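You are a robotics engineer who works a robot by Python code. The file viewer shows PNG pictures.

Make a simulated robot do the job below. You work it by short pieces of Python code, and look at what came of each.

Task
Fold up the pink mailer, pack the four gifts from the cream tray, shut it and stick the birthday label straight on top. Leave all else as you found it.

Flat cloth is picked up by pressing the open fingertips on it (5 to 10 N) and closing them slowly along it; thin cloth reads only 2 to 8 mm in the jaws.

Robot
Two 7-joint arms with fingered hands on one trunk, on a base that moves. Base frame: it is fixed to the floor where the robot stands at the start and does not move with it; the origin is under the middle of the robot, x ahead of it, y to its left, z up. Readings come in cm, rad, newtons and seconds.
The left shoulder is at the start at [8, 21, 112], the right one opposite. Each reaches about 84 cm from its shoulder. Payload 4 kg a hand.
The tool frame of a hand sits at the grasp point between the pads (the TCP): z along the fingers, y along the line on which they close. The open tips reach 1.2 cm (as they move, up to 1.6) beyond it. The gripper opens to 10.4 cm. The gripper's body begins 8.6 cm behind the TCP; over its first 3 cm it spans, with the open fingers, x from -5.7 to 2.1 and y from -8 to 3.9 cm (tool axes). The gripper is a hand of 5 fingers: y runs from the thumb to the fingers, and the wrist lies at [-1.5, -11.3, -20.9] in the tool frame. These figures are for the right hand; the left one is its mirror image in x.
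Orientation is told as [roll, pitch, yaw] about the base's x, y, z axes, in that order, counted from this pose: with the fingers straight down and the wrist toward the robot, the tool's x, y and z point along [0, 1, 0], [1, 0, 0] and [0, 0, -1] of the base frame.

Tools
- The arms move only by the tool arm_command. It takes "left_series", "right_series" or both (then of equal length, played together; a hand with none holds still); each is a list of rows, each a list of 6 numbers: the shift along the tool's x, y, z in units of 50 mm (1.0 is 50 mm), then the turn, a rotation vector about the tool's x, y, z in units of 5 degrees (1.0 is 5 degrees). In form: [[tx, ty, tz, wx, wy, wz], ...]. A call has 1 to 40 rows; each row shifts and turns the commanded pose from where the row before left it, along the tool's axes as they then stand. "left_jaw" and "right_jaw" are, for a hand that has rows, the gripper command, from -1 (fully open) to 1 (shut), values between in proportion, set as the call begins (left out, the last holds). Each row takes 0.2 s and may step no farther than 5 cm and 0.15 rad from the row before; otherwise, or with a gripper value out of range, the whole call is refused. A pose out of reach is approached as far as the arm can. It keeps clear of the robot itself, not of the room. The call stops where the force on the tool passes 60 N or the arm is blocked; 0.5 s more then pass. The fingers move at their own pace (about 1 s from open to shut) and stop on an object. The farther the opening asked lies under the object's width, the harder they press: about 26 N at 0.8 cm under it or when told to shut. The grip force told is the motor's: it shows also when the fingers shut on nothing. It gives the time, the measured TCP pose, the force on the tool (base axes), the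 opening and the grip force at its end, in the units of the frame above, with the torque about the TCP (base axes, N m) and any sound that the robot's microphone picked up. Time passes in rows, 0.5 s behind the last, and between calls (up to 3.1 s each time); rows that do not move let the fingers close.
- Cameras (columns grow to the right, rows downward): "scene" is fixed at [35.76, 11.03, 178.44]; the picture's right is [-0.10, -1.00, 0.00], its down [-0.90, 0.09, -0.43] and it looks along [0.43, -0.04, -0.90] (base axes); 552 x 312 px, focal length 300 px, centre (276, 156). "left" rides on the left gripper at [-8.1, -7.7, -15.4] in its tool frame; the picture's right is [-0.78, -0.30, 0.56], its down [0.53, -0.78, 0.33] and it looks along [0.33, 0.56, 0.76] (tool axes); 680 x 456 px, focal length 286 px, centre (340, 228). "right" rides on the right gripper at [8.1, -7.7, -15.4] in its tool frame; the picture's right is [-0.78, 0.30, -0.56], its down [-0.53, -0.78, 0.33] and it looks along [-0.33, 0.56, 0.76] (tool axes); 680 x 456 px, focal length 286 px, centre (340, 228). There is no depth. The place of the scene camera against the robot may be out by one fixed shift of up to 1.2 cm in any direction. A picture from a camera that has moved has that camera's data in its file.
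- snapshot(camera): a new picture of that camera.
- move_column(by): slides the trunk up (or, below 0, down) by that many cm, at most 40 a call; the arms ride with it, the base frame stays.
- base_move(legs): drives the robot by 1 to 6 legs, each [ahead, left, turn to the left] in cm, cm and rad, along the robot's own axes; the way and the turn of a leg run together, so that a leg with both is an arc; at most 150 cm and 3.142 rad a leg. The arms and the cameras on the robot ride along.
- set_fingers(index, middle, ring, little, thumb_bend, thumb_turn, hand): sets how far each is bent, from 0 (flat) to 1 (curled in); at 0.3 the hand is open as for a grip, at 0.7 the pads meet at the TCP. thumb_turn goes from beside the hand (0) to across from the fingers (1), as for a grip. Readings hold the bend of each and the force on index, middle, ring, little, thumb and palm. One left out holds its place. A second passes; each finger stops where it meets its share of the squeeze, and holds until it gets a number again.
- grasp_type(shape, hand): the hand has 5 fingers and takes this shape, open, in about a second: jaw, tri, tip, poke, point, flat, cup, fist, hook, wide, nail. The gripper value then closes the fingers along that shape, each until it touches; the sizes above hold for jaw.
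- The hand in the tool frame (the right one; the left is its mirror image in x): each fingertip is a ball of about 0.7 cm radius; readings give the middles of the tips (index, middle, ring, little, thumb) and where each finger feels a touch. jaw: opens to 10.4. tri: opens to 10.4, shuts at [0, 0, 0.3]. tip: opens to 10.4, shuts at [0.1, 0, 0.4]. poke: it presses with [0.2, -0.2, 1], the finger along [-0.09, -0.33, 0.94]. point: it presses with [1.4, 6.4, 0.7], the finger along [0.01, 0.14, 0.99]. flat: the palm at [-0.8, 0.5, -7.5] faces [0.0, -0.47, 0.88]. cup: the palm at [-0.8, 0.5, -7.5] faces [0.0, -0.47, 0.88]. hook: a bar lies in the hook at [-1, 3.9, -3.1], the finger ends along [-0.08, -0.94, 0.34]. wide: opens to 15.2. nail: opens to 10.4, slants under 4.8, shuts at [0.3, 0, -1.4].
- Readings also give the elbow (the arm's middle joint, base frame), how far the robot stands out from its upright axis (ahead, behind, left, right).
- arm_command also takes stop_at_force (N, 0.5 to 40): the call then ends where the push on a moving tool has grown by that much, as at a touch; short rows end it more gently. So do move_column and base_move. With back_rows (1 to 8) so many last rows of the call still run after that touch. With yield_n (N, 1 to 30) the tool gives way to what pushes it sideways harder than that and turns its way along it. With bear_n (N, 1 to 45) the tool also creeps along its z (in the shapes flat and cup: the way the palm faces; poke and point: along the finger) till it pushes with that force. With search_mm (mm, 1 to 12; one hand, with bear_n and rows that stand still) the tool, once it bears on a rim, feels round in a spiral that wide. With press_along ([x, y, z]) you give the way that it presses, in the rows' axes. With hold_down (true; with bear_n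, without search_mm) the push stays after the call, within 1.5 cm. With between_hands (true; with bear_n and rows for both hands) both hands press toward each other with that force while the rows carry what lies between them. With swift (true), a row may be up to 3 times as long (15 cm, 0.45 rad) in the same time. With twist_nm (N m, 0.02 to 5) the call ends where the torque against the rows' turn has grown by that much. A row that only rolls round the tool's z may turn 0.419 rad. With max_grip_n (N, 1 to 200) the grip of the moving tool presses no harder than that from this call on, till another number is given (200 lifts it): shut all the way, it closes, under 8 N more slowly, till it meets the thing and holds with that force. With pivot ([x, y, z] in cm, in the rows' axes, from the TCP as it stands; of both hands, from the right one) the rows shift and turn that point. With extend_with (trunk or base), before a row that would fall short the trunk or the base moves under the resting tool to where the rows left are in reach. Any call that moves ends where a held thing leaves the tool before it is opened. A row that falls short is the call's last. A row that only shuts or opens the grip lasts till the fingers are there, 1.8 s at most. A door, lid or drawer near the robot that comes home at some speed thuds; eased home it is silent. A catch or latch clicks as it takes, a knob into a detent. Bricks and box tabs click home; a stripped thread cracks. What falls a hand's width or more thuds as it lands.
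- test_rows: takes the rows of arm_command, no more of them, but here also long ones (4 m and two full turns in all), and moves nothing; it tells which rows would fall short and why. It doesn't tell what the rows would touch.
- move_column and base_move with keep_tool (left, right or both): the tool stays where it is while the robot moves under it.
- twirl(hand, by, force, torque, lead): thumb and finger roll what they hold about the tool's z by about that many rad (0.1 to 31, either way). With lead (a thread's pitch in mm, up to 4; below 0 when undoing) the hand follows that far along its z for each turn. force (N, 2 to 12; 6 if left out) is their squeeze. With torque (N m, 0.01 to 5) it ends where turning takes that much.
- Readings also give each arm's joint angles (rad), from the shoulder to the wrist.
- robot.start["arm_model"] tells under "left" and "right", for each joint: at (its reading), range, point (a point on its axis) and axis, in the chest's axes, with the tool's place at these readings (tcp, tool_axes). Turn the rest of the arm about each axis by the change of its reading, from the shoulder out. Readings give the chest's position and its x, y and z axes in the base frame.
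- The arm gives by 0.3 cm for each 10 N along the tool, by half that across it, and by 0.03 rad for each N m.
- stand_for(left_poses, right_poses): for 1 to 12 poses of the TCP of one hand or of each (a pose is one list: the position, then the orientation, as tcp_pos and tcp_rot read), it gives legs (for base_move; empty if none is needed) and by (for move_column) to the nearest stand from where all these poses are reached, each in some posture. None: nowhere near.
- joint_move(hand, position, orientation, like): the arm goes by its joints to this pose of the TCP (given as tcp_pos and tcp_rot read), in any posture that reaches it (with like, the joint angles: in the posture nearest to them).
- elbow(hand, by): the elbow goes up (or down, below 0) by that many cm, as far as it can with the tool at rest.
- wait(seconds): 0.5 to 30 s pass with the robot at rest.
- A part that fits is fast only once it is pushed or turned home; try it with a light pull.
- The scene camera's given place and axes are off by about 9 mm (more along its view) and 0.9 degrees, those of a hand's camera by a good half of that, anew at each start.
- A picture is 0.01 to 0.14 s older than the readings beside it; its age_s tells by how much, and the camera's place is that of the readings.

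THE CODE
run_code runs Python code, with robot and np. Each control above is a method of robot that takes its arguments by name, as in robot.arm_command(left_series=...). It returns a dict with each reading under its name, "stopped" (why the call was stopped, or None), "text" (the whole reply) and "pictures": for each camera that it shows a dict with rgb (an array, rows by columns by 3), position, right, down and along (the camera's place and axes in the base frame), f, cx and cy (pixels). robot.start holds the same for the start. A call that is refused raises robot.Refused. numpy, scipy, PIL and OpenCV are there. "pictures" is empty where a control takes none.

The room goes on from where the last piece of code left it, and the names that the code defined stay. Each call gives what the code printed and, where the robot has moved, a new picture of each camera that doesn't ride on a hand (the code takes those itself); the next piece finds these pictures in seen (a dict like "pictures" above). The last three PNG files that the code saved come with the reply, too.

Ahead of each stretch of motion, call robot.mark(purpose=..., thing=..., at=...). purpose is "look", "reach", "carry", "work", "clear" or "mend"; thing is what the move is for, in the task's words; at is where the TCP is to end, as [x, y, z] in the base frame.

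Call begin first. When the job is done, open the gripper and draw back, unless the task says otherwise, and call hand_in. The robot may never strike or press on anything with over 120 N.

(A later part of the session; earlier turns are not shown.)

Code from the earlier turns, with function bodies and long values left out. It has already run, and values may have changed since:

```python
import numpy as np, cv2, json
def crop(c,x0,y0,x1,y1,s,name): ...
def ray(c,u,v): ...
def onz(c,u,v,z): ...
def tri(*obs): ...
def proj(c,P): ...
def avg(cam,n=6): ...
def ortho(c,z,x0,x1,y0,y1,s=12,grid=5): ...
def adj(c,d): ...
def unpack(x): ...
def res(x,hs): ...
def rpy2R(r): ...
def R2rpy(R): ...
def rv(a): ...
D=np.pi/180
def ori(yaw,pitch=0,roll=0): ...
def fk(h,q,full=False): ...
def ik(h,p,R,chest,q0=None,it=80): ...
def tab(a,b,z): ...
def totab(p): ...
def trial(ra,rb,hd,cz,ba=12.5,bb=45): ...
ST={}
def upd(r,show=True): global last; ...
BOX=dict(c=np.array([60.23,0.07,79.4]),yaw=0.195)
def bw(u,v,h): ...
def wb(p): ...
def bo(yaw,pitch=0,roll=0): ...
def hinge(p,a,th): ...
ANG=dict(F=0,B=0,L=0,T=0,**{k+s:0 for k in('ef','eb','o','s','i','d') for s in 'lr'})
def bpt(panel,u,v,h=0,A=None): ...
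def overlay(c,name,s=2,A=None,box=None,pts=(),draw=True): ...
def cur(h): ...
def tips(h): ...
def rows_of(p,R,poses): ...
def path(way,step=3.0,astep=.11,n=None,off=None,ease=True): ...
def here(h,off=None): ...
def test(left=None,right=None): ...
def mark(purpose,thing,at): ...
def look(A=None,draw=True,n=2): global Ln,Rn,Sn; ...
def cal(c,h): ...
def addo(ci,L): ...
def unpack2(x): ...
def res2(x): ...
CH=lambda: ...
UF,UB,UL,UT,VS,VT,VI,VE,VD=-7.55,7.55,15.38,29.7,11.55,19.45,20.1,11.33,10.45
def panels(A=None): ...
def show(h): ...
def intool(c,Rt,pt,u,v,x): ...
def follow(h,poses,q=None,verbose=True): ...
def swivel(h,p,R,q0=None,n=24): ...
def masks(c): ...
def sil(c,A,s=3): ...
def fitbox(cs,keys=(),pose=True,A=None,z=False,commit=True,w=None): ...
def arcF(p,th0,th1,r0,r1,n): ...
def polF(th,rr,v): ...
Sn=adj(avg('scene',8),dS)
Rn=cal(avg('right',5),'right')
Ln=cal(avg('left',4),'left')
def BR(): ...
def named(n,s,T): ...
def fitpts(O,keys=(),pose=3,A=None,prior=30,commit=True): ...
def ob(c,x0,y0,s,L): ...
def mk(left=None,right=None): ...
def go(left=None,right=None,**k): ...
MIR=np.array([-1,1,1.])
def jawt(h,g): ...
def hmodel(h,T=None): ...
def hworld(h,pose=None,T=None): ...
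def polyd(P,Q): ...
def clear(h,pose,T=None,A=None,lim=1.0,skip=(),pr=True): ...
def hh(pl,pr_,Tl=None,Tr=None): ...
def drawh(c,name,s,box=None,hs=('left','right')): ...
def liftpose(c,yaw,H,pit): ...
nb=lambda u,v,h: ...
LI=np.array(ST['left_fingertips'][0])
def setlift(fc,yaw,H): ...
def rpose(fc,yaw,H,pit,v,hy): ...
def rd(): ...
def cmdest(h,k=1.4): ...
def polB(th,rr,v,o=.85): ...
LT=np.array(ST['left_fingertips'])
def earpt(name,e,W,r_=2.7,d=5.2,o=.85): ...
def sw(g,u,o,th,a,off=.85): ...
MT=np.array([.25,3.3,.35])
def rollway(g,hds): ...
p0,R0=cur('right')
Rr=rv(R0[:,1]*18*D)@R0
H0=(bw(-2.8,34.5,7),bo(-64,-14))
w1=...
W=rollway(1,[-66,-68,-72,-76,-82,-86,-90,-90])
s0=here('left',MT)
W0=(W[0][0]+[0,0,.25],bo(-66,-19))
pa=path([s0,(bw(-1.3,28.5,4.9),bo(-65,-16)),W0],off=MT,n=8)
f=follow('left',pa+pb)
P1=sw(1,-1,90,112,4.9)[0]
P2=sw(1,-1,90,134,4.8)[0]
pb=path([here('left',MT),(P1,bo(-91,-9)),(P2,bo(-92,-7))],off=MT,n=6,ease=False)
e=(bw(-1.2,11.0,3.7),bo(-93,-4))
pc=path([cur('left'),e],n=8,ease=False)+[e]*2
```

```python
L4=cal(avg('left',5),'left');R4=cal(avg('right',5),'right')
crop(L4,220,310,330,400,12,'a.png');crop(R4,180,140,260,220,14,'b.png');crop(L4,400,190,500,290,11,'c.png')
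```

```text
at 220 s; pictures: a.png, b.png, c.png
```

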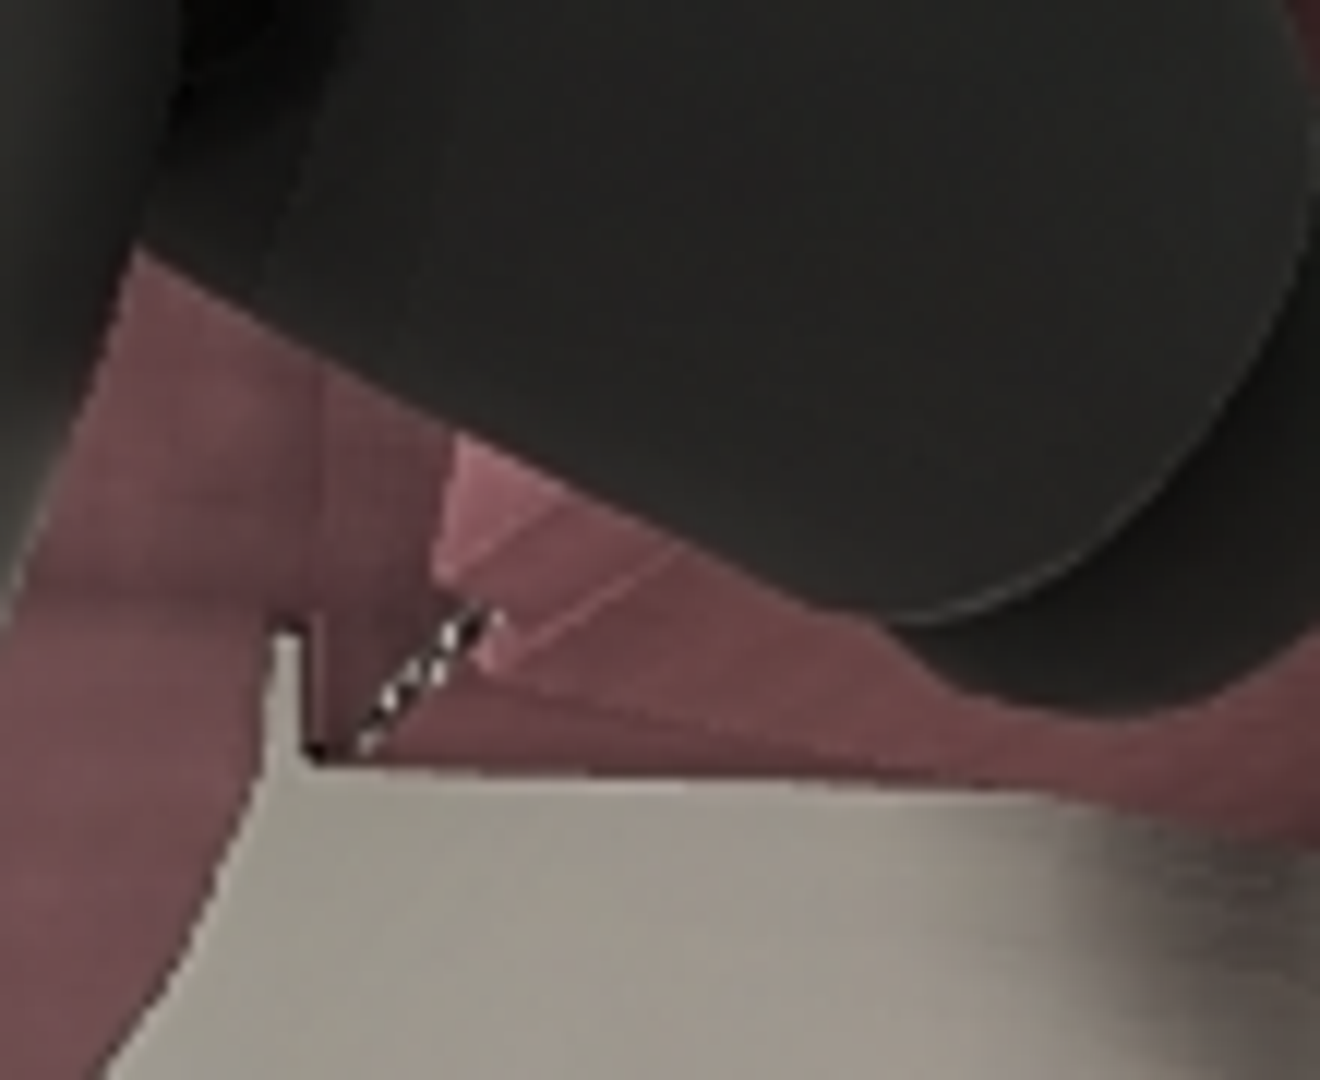

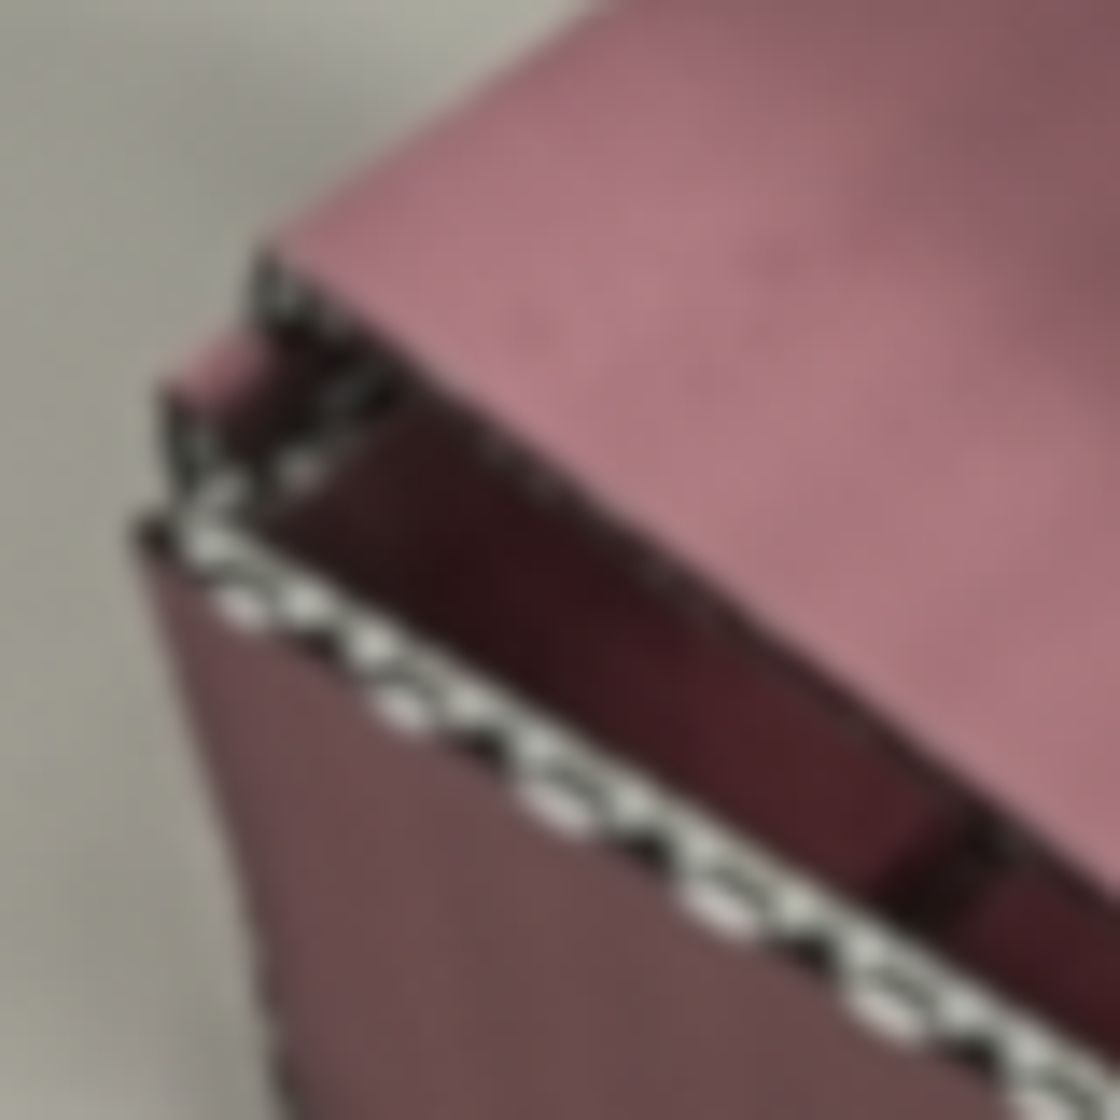

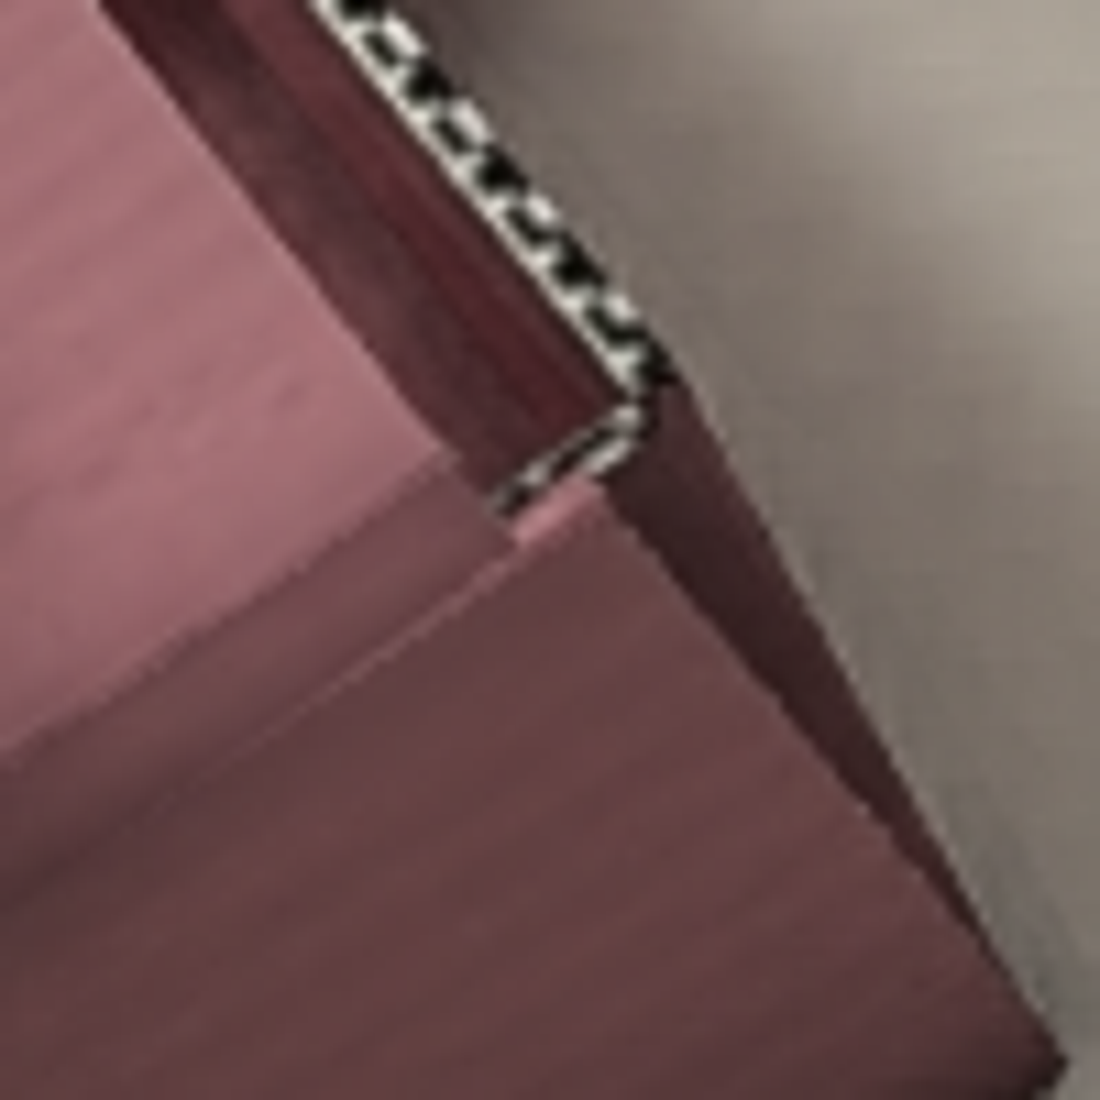

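```python
ANG.update(sl=20,il=85,B=76)
O=ob(L4,400,190,11,[('tf',1,590,480),('sif',1,450,455),('fw',1,655,385)])+ob(R4,180,140,14,[('tf',1,190,400),('sif',1,285,285),('fw',1,190,520)])+ob(L4,220,310,12,[('tb',1,485,660),('sib',1,435,575),('bw',1,345,745)])+ob(R4,0,0,2,[('if',1,614,484),('ib',1,768,266),('sf',1,411,474),('notch',-1,1072,389)])+ob(L4,0,0,2,[('sf',1,991,572),('sb',1,668,757)])
fitpts(O,('F','B','ol','sl','il'),pose=3)
T=panels()[1]['B']
def inB(c,u,v,r_):
    o,d=ray(c,u,v);o=np.linalg.inv(T)@np.r_[wb(o),1];d=np.linalg.inv(T)@np.r_[BR().T@d,0];t=(7.55+r_-o[0])/d[0];return (o+t*d)[:3].round(2)
a=inB(L4,220+360/12,310+742/12,7.38);b=inB(L4,220+478/12,310+615/12,7.32);print(a,b,np.degrees(np.arctan2(b[2]-a[2],b[1]-a[1])))
for e in(90,100,110): print(e,wb(bpt('ebl',14.8,15.9,0,dict(ebl=e))).round(2))
print(wb(bpt('il',4.7,VI,0)).round(2),wb(bpt('il',4.7,VI+1,0)).round(2),wb(bpt('il',4.7,VI+2,0)).round(2))
ANG['ebl']=100
overlay(L4,'a.png',6,box=(220,200,520,400));overlay(R4,'b.png',6,box=(180,60,420,260))
```

```text
rms cm 0.16 c [56.88  3.8  78.23] yaw 0.097 tilt deg [0. 0.] {'F': '87+-1', 'B': '77+-2', 'ol': '89+-1', 'sl': '23+-12', 'il': '80+-12'}
  worst [('notch', -1, np.float64(0.53)), ('sif', 1, np.float64(0.27)), ('sib', 1, np.float64(0.27)), ('sf', 1, np.float64(0.26))]
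[14.93 11.05 -0.44] [14.87 10.96  0.99] 93.60127811722343
90 [ 4.71 11.33  8.09]
100 [ 4.78 10.54  8.07]
110 [4.98 9.77 8.03]
[ 4.7  11.37  8.5 ] [ 4.7  10.4   8.28] [4.7  9.42 8.07]
at 220 s; pictures: a.png, b.png
```

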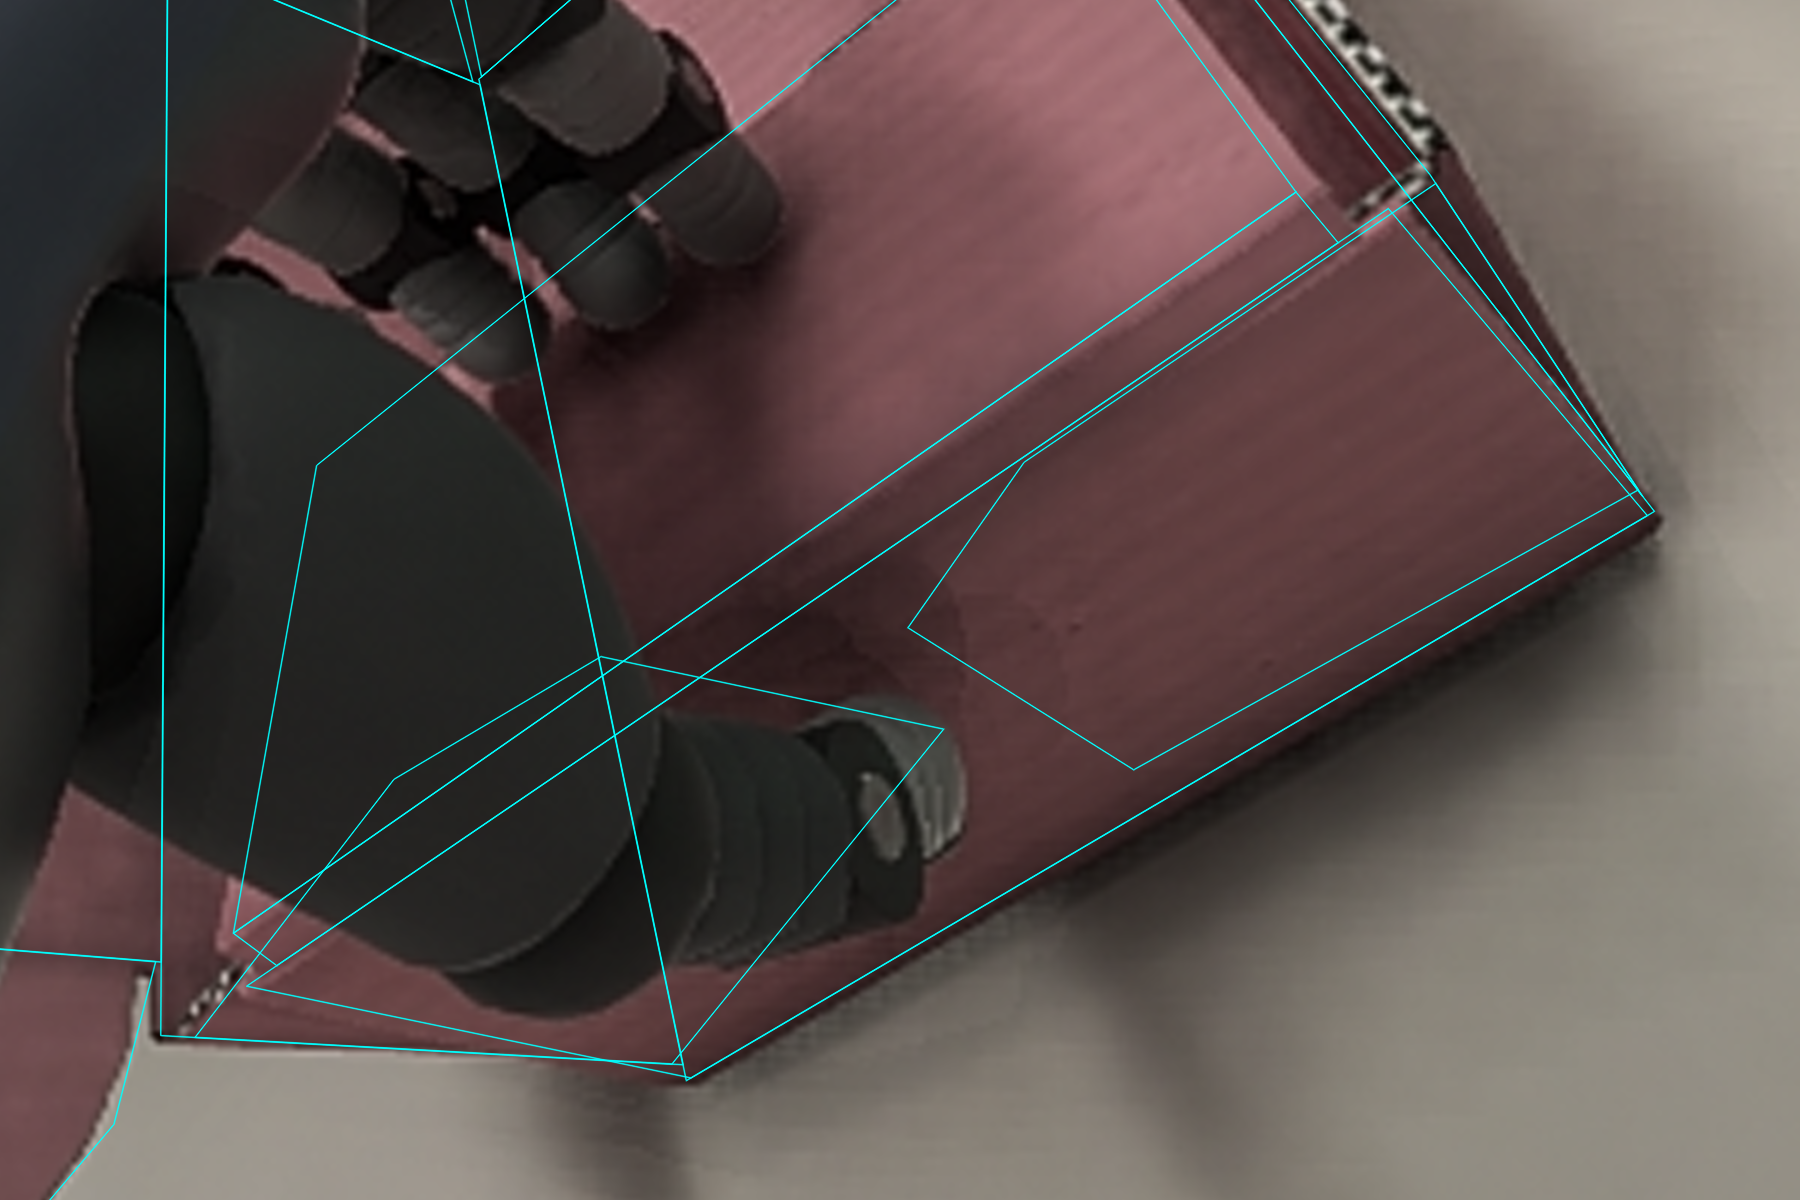

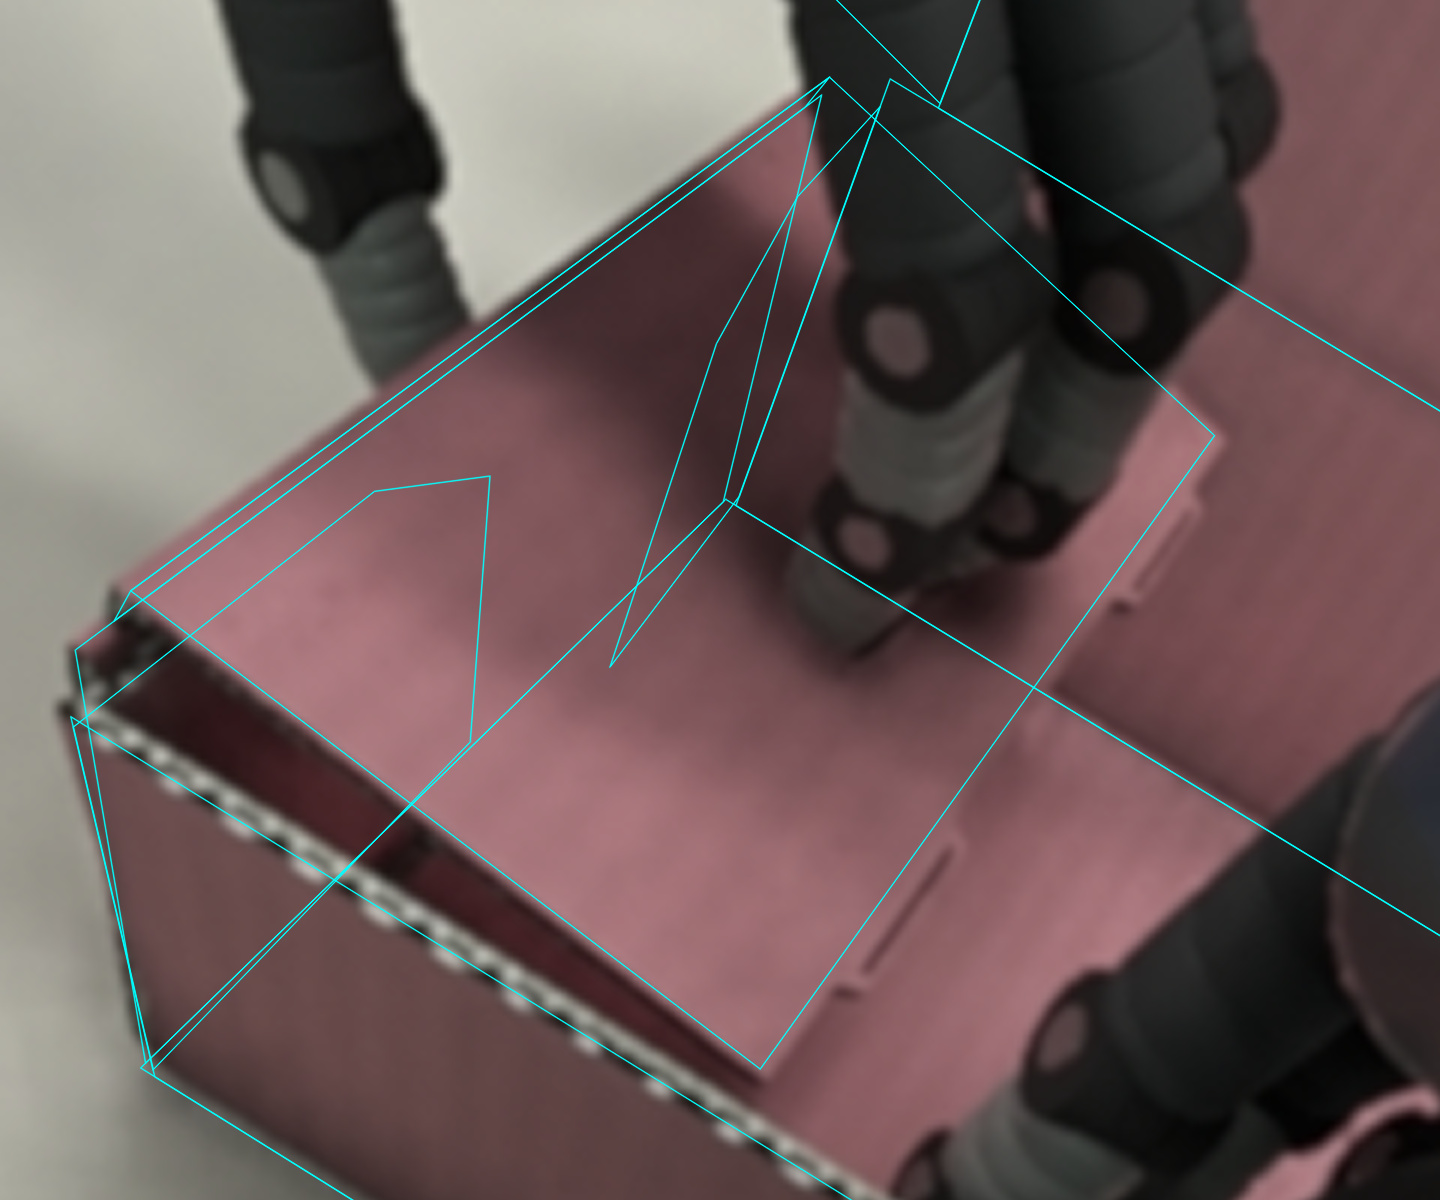

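```python
ANG.update(ebl=94,dr=0)
RI=LI*MIR;RT=LT*MIR
p0,R0=cur('right')
U0=(bw(-8.6,-5,13),bo(25,-6,8))
pa=path([(p0,R0),(bw(-7.6,0,9.5),bo(14,-4,16)),U0],step=2.4)
fa=follow('right',pa)
for ps in pa[1::2]: print(hh(cur('left'),ps,None,jawt('right',.3)),end=' ');clear('right',ps,jawt('right',.3),lim=.8)
w1=[(U0[0]+U0[1]@RI,U0[1]),(bw(4,-18,15),bo(42,-6)),(bw(10,-20.5,14.5),bo(50,-8)),(polB(62,15.8,-18.5),bo(54,-10)),(polB(63,15.8,-14),bo(56,-12))]
KB=[(72,15.8,-13.6,58,-12),(84,15.8,-13.6,60,-12)]
w2=[w1[-1]]+[(polB(a,r_,v),bo(hd,pi)) for a,r_,v,hd,pi in KB]
pb=path(w1,off=RI,step=3.2,ease=False);pc=path(w2,off=RI,step=1.5,ease=False)
for ps in pb: clear('right',ps,RT,lim=1)
for B_ in(77,85,90,95): print(B_,end=' ');clear('right',pc[-1],RT,A=dict(B=B_),lim=1.5)
f=follow('right',pb+pc,q=fa[-1][3]);print([round(float(x[0]),2) for x in f])
```

```text
right min margin 0.50 joint 4 at row 6; maxerr 0.0 end q [-0.25 -0.5   0.11  2.07  0.51 -0.95 -0.5 ] elbow [ 10. -17. 108.] elbow zmin 107 bmax 33
(np.float64(3.3), 'if', 'if') right []
(np.float64(4.6), 'if', 'if') right []
(np.float64(7.5), 'if', 'if') right []
right []
right []
right []
right []
right []
right []
right []
right []
right []
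right []
right []
right [('dr', 'if', np.float64(0.9))]
77 right [('dr', 'itip', np.float64(0.4))]
85 right [('dr', 'if', np.float64(-0.7))]
90 right [('dr', 'if', np.float64(-0.2))]
95 right [('dr', 'ttip', np.float64(0.8))]
right min margin 0.22 joint 6 at row 15; maxerr 0.0 end q [-0.08  0.53  0.94  1.18  0.4  -1.79 -1.84] elbow [ 39. -11. 107.] elbow zmin 104 bmax 32
[0.53, 0.59, 0.67, 0.57, 0.43, 0.32, 0.25, 0.24, 0.29, 0.37, 0.39, 0.4, 0.35, 0.3, 0.26, 0.22]
at 220 s; pictures: none, as the robot has not moved
```

```python
mark('mend','pink mailer: back wall upright',pc[-1][0])
go(None,[(p0,R0)]*2+pa,right_jaw=.3,max_grip_n=200)
upd(robot.set_fingers(hand='right',index=0,middle=1,ring=1,little=1,thumb_bend=1,thumb_turn=.87));print(ST['right_fingertips']);show('left')
w1[0]=here('right',RI)
KB=[(72,15.8,-13.6,58,-12),(86,15.8,-13.6,60,-12)]
w2=[w1[-1]]+[(polB(a,r_,v),bo(hd,pi)) for a,r_,v,hd,pi in KB]
pb=path(w1,off=RI,step=2.8,ease=False);pc=path(w2,off=RI,step=1.2,ease=False)
go(None,pb+pc);show('left');print(ST['right_fingertips'],[wb(t).round(1) for t in tips('left')])
ANG.update(B=90,F=81,L=3,dr=6)
look()
```

```text
t 224.4 stopped: None
right pos [48.7, -1.93, 91.0] rot [0.132, -0.107, 0.542] F [0.7, -0.4, 0.6] T [0.02, -0.01, 0.02] w 3.77 ff [0.0, 0.0, 0.0, 0.1, 0.1, 0.0]
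   q [-0.265, -0.504, 0.112, 2.063, 0.506, -0.922, -0.494] elbow [9.86, -17.45, 108.44] chest [17.63, 7.56, 133.74]
   box [-8.7  -4.91 12.77] miss [-0.11  0.08 -0.23] 0.011
t 225.7 stopped: None
[[0.96, 7.46, -0.64], [-0.96, -1.33, -2.02], [-2.42, -1.56, -2.12], [-3.87, -1.14, -2.61], [1.76, 3.62, -3.2]]
left pos [55.26, 13.22, 85.9] rot [0.024, -0.203, -1.55] F [-0.7, -1.7, 8.9] T [-0.31, -0.1, -0.05] w 5.21 ff [0.0, 9.1, 0.1, 0.0, 0.1, 0.0]
   q [0.101, 0.079, -0.108, 1.436, 0.86, -1.494, -1.609] elbow [25.87, 28.72, 103.87] chest [17.6, 7.54, 133.74]
   touch [None, [0.76, 3.25, 1.22], None, None, None]
t 230.0 stopped: None
right pos [64.91, -17.54, 89.4] rot [0.002, -0.212, 1.141] F [1.3, 0.0, -0.2] T [0.06, 0.07, -0.01] w 4.59 ff [1.2, 0.0, 0.0, 0.1, 0.1, 0.0]
   q [-0.068, 0.489, 0.899, 1.213, 0.449, -1.796, -1.813] elbow [38.04, -10.82, 106.61] chest [17.7, 7.49, 133.79]
   touch [[1.81, 4.83, -6.57], None, None, None, None]
   box [  5.92 -22.02  11.17] miss [-0.06 -0.07 -0.09] 0.004
left pos [55.35, 13.3, 85.62] rot [0.022, -0.197, -1.551] F [-2.1, 0.1, 4.0] T [-0.08, -0.03, -0.04] w 5.26 ff [0.0, 3.8, 0.0, 0.0, 0.9, 0.0]
   q [0.101, 0.077, -0.108, 1.438, 0.852, -1.494, -1.607] elbow [25.9, 28.86, 103.92] chest [17.7, 7.49, 133.79]
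   touch [None, [1.33, 3.22, 1.2], None, None, [0.05, -2.82, 0.44]]
[[1.22, 9.59, -2.45], [-0.97, -0.7, -5.71], [-2.5, -1.03, -6.31], [-3.55, -1.03, -6.68], [1.6, 3.56, -3.51]] [array([-1.4,  6.4,  7.6]), array([0.2, 6.1, 7.7]), array([1.7, 6. , 8.1]), array([3.4, 6.1, 9.3]), array([-0.3, 13. ,  6.4])]
at 230 s; pictures: scene, a.png, b.png, c.png
```

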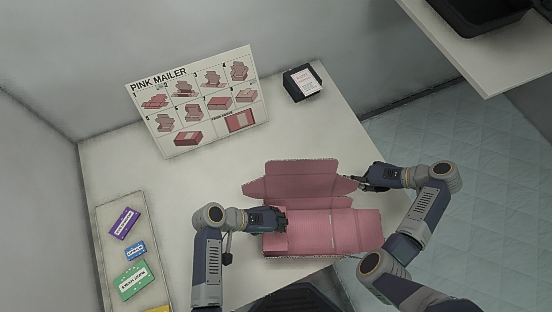

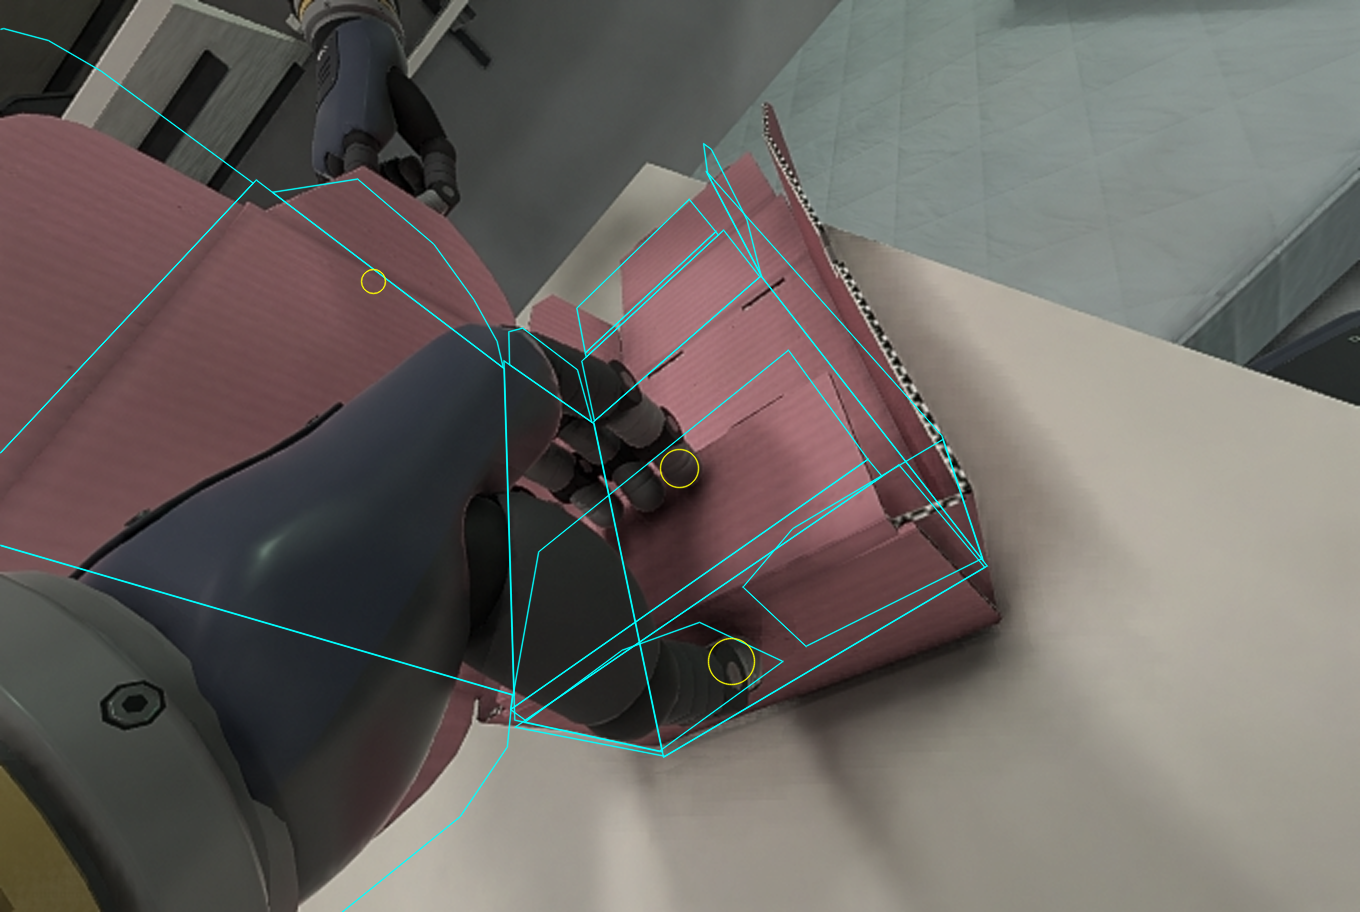

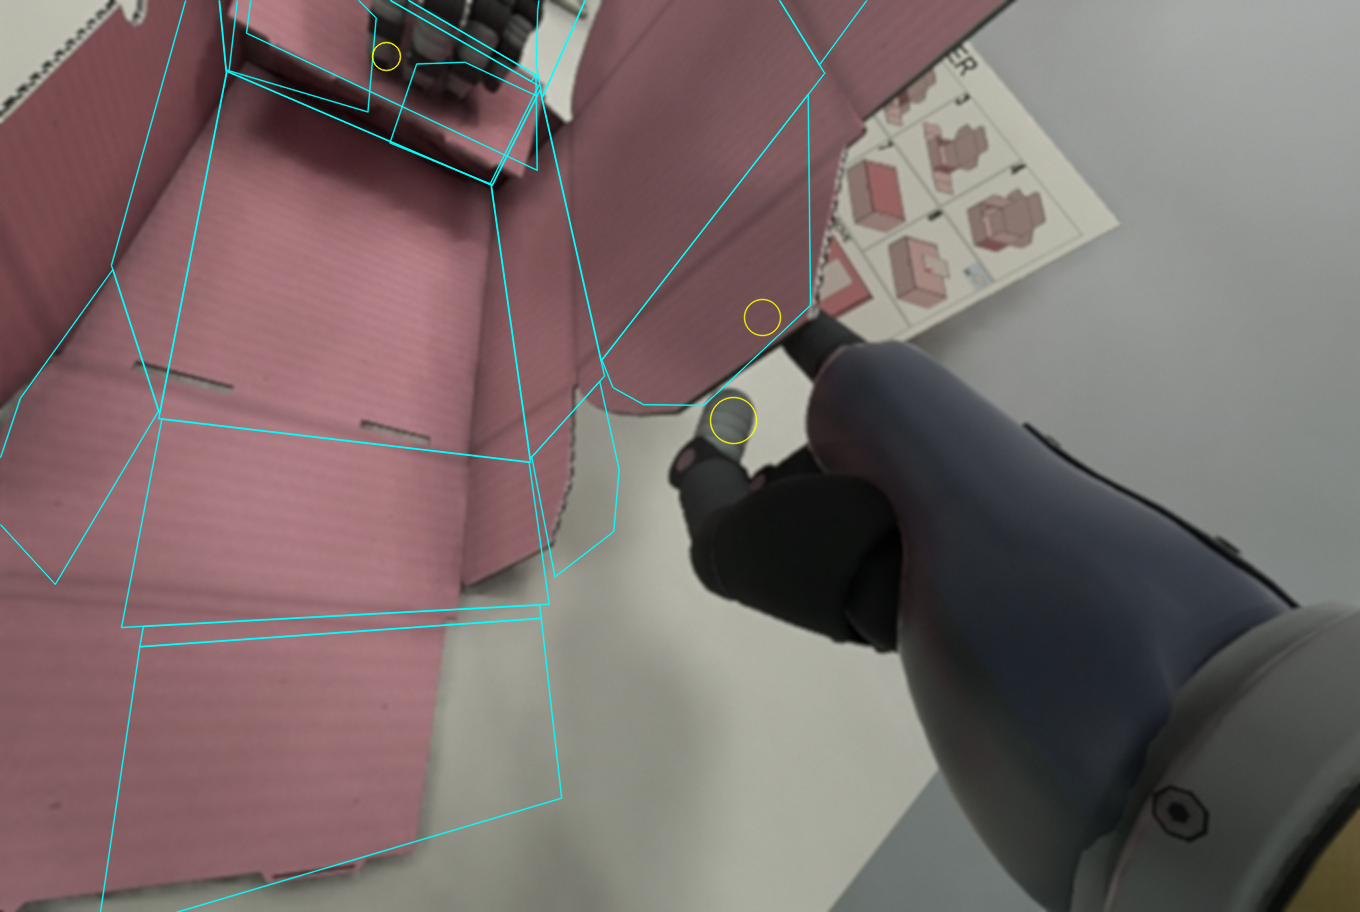

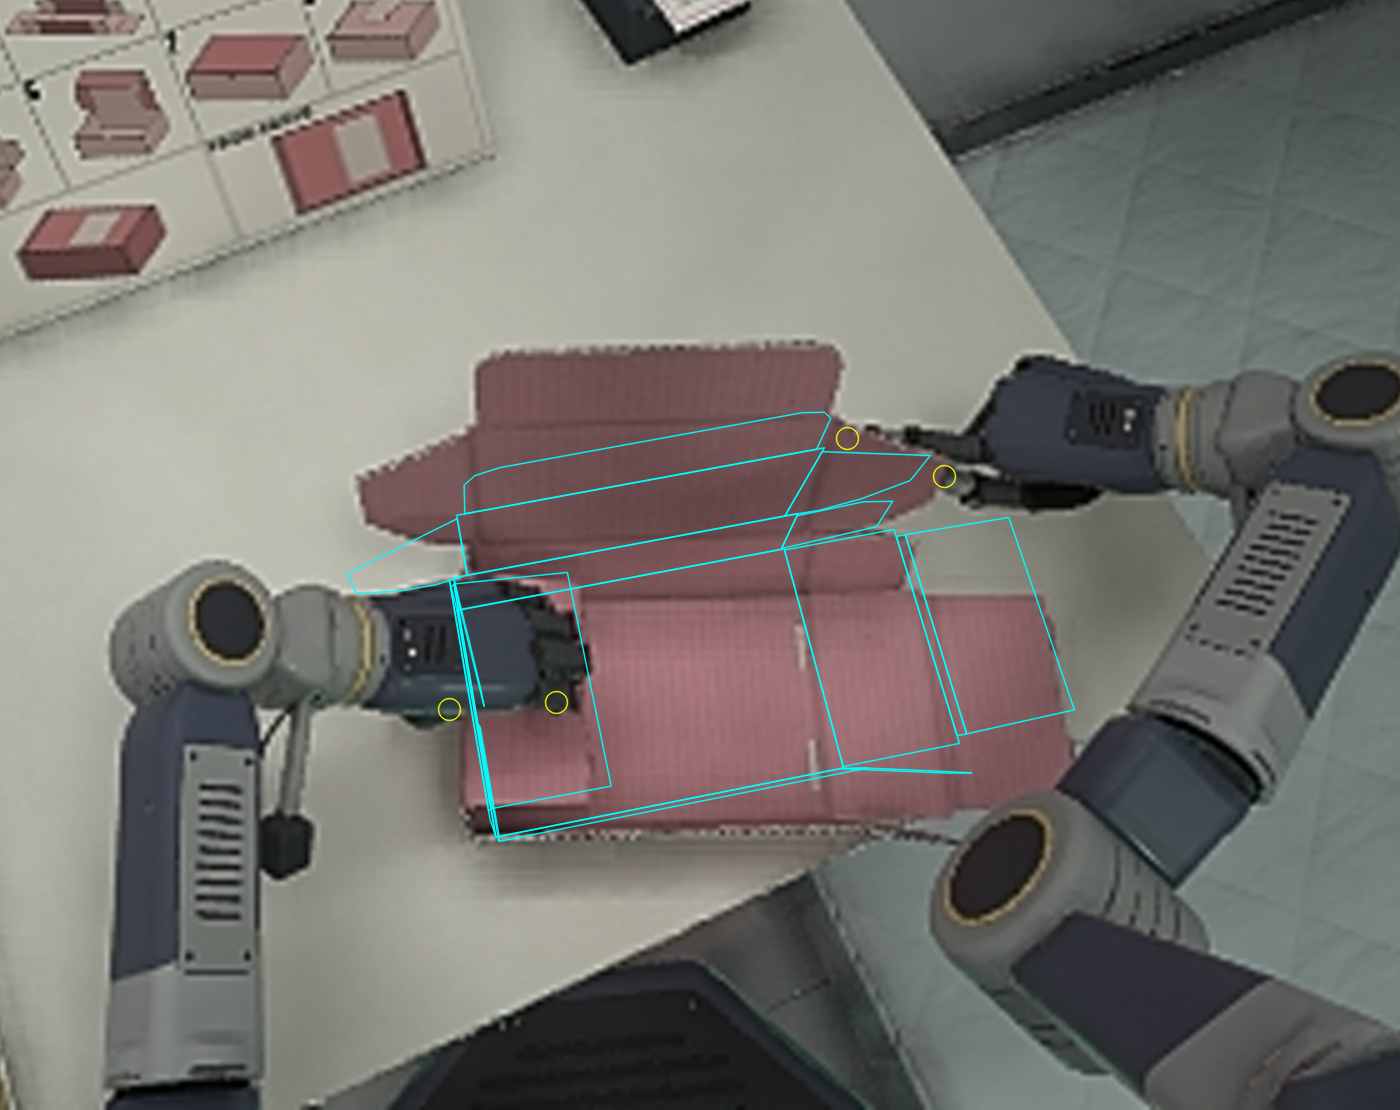

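```python
BOX['yaw']=-.07;BOX['c']=BOX['c']+[-1.6,0,0];ANG.update(B=80,F=80,L=2,sl=35,il=75)
O=ob(Sn,170,90,5,[('ib',-1,1043,596),('slb',-1,801,646),('slf',-1,814,766),('dA',1,357,478),('tuck',1,474,427),('fw',1,478,838),('if',1,591,806)])+ob(Ln,0,0,2,[('sf',1,998,620),('tf',1,921,530),('sif',1,888,511),('if',1,830,374),('fw',1,968,488),('slf',-1,764,294),('if',-1,748,153),('ib',-1,621,262),('tuck',-1,249,203),('dA',-1,364,167),('fe',-1,766,103),('be',-1,555,294),('bw',1,482,718),('fn',1,838,266),('fn',-1,820,228)])+ob(Rn,0,0,2,[('slf',-1,184,376),('slb',-1,395,432),('ib',-1,411,853),('if',1,229,15),('ib',1,521,177),('notch',-1,577,388),('notch',1,571,121),('tuck',-1,866,131),('dA',-1,817,314),('be',-1,553,544),('be0',-1,469,585)])
fitpts(O,('F','B','L','dl','dr','ol','sl','il','efr','ebr'),pose=6)
print([wb(t).round(1) for t in tips('left')],wb(cur('left')[0]),wb(tips('right')[0]))
overlay(Ln,'a.png');overlay(Rn,'b.png');crop(Ln,400,220,520,330,10,'c.png')
```

```text
rms cm 0.18 c [55.39  4.12 78.43] yaw -0.062 tilt deg [-0.2 -0. ] {'F': '81+-1', 'B': '76+-1', 'L': '3+-2', 'dl': '11+-2', 'dr': '11+-2', 'ol': '87+-1', 'sl': '55+-20', 'il': '54+-21', 'efr': '-9+-2', 'ebr': '-0+-2'}
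  worst [('notch', -1, np.float64(0.78)), ('sf', 1, np.float64(0.65)), ('fw', 1, np.float64(0.59)), ('if', 1, np.float64(0.32))]
[array([-0.9,  5.8,  7.5]), array([0.7, 5.9, 7.5]), array([2.3, 6. , 7.9]), array([4. , 6.3, 9.1]), array([-0.8, 12.5,  6.2])] [-0.58621669  9.15349041  7.19350256] [ 12.93510576 -12.34094518  15.33486666]
at 230 s; pictures: a.png, b.png, c.png
```

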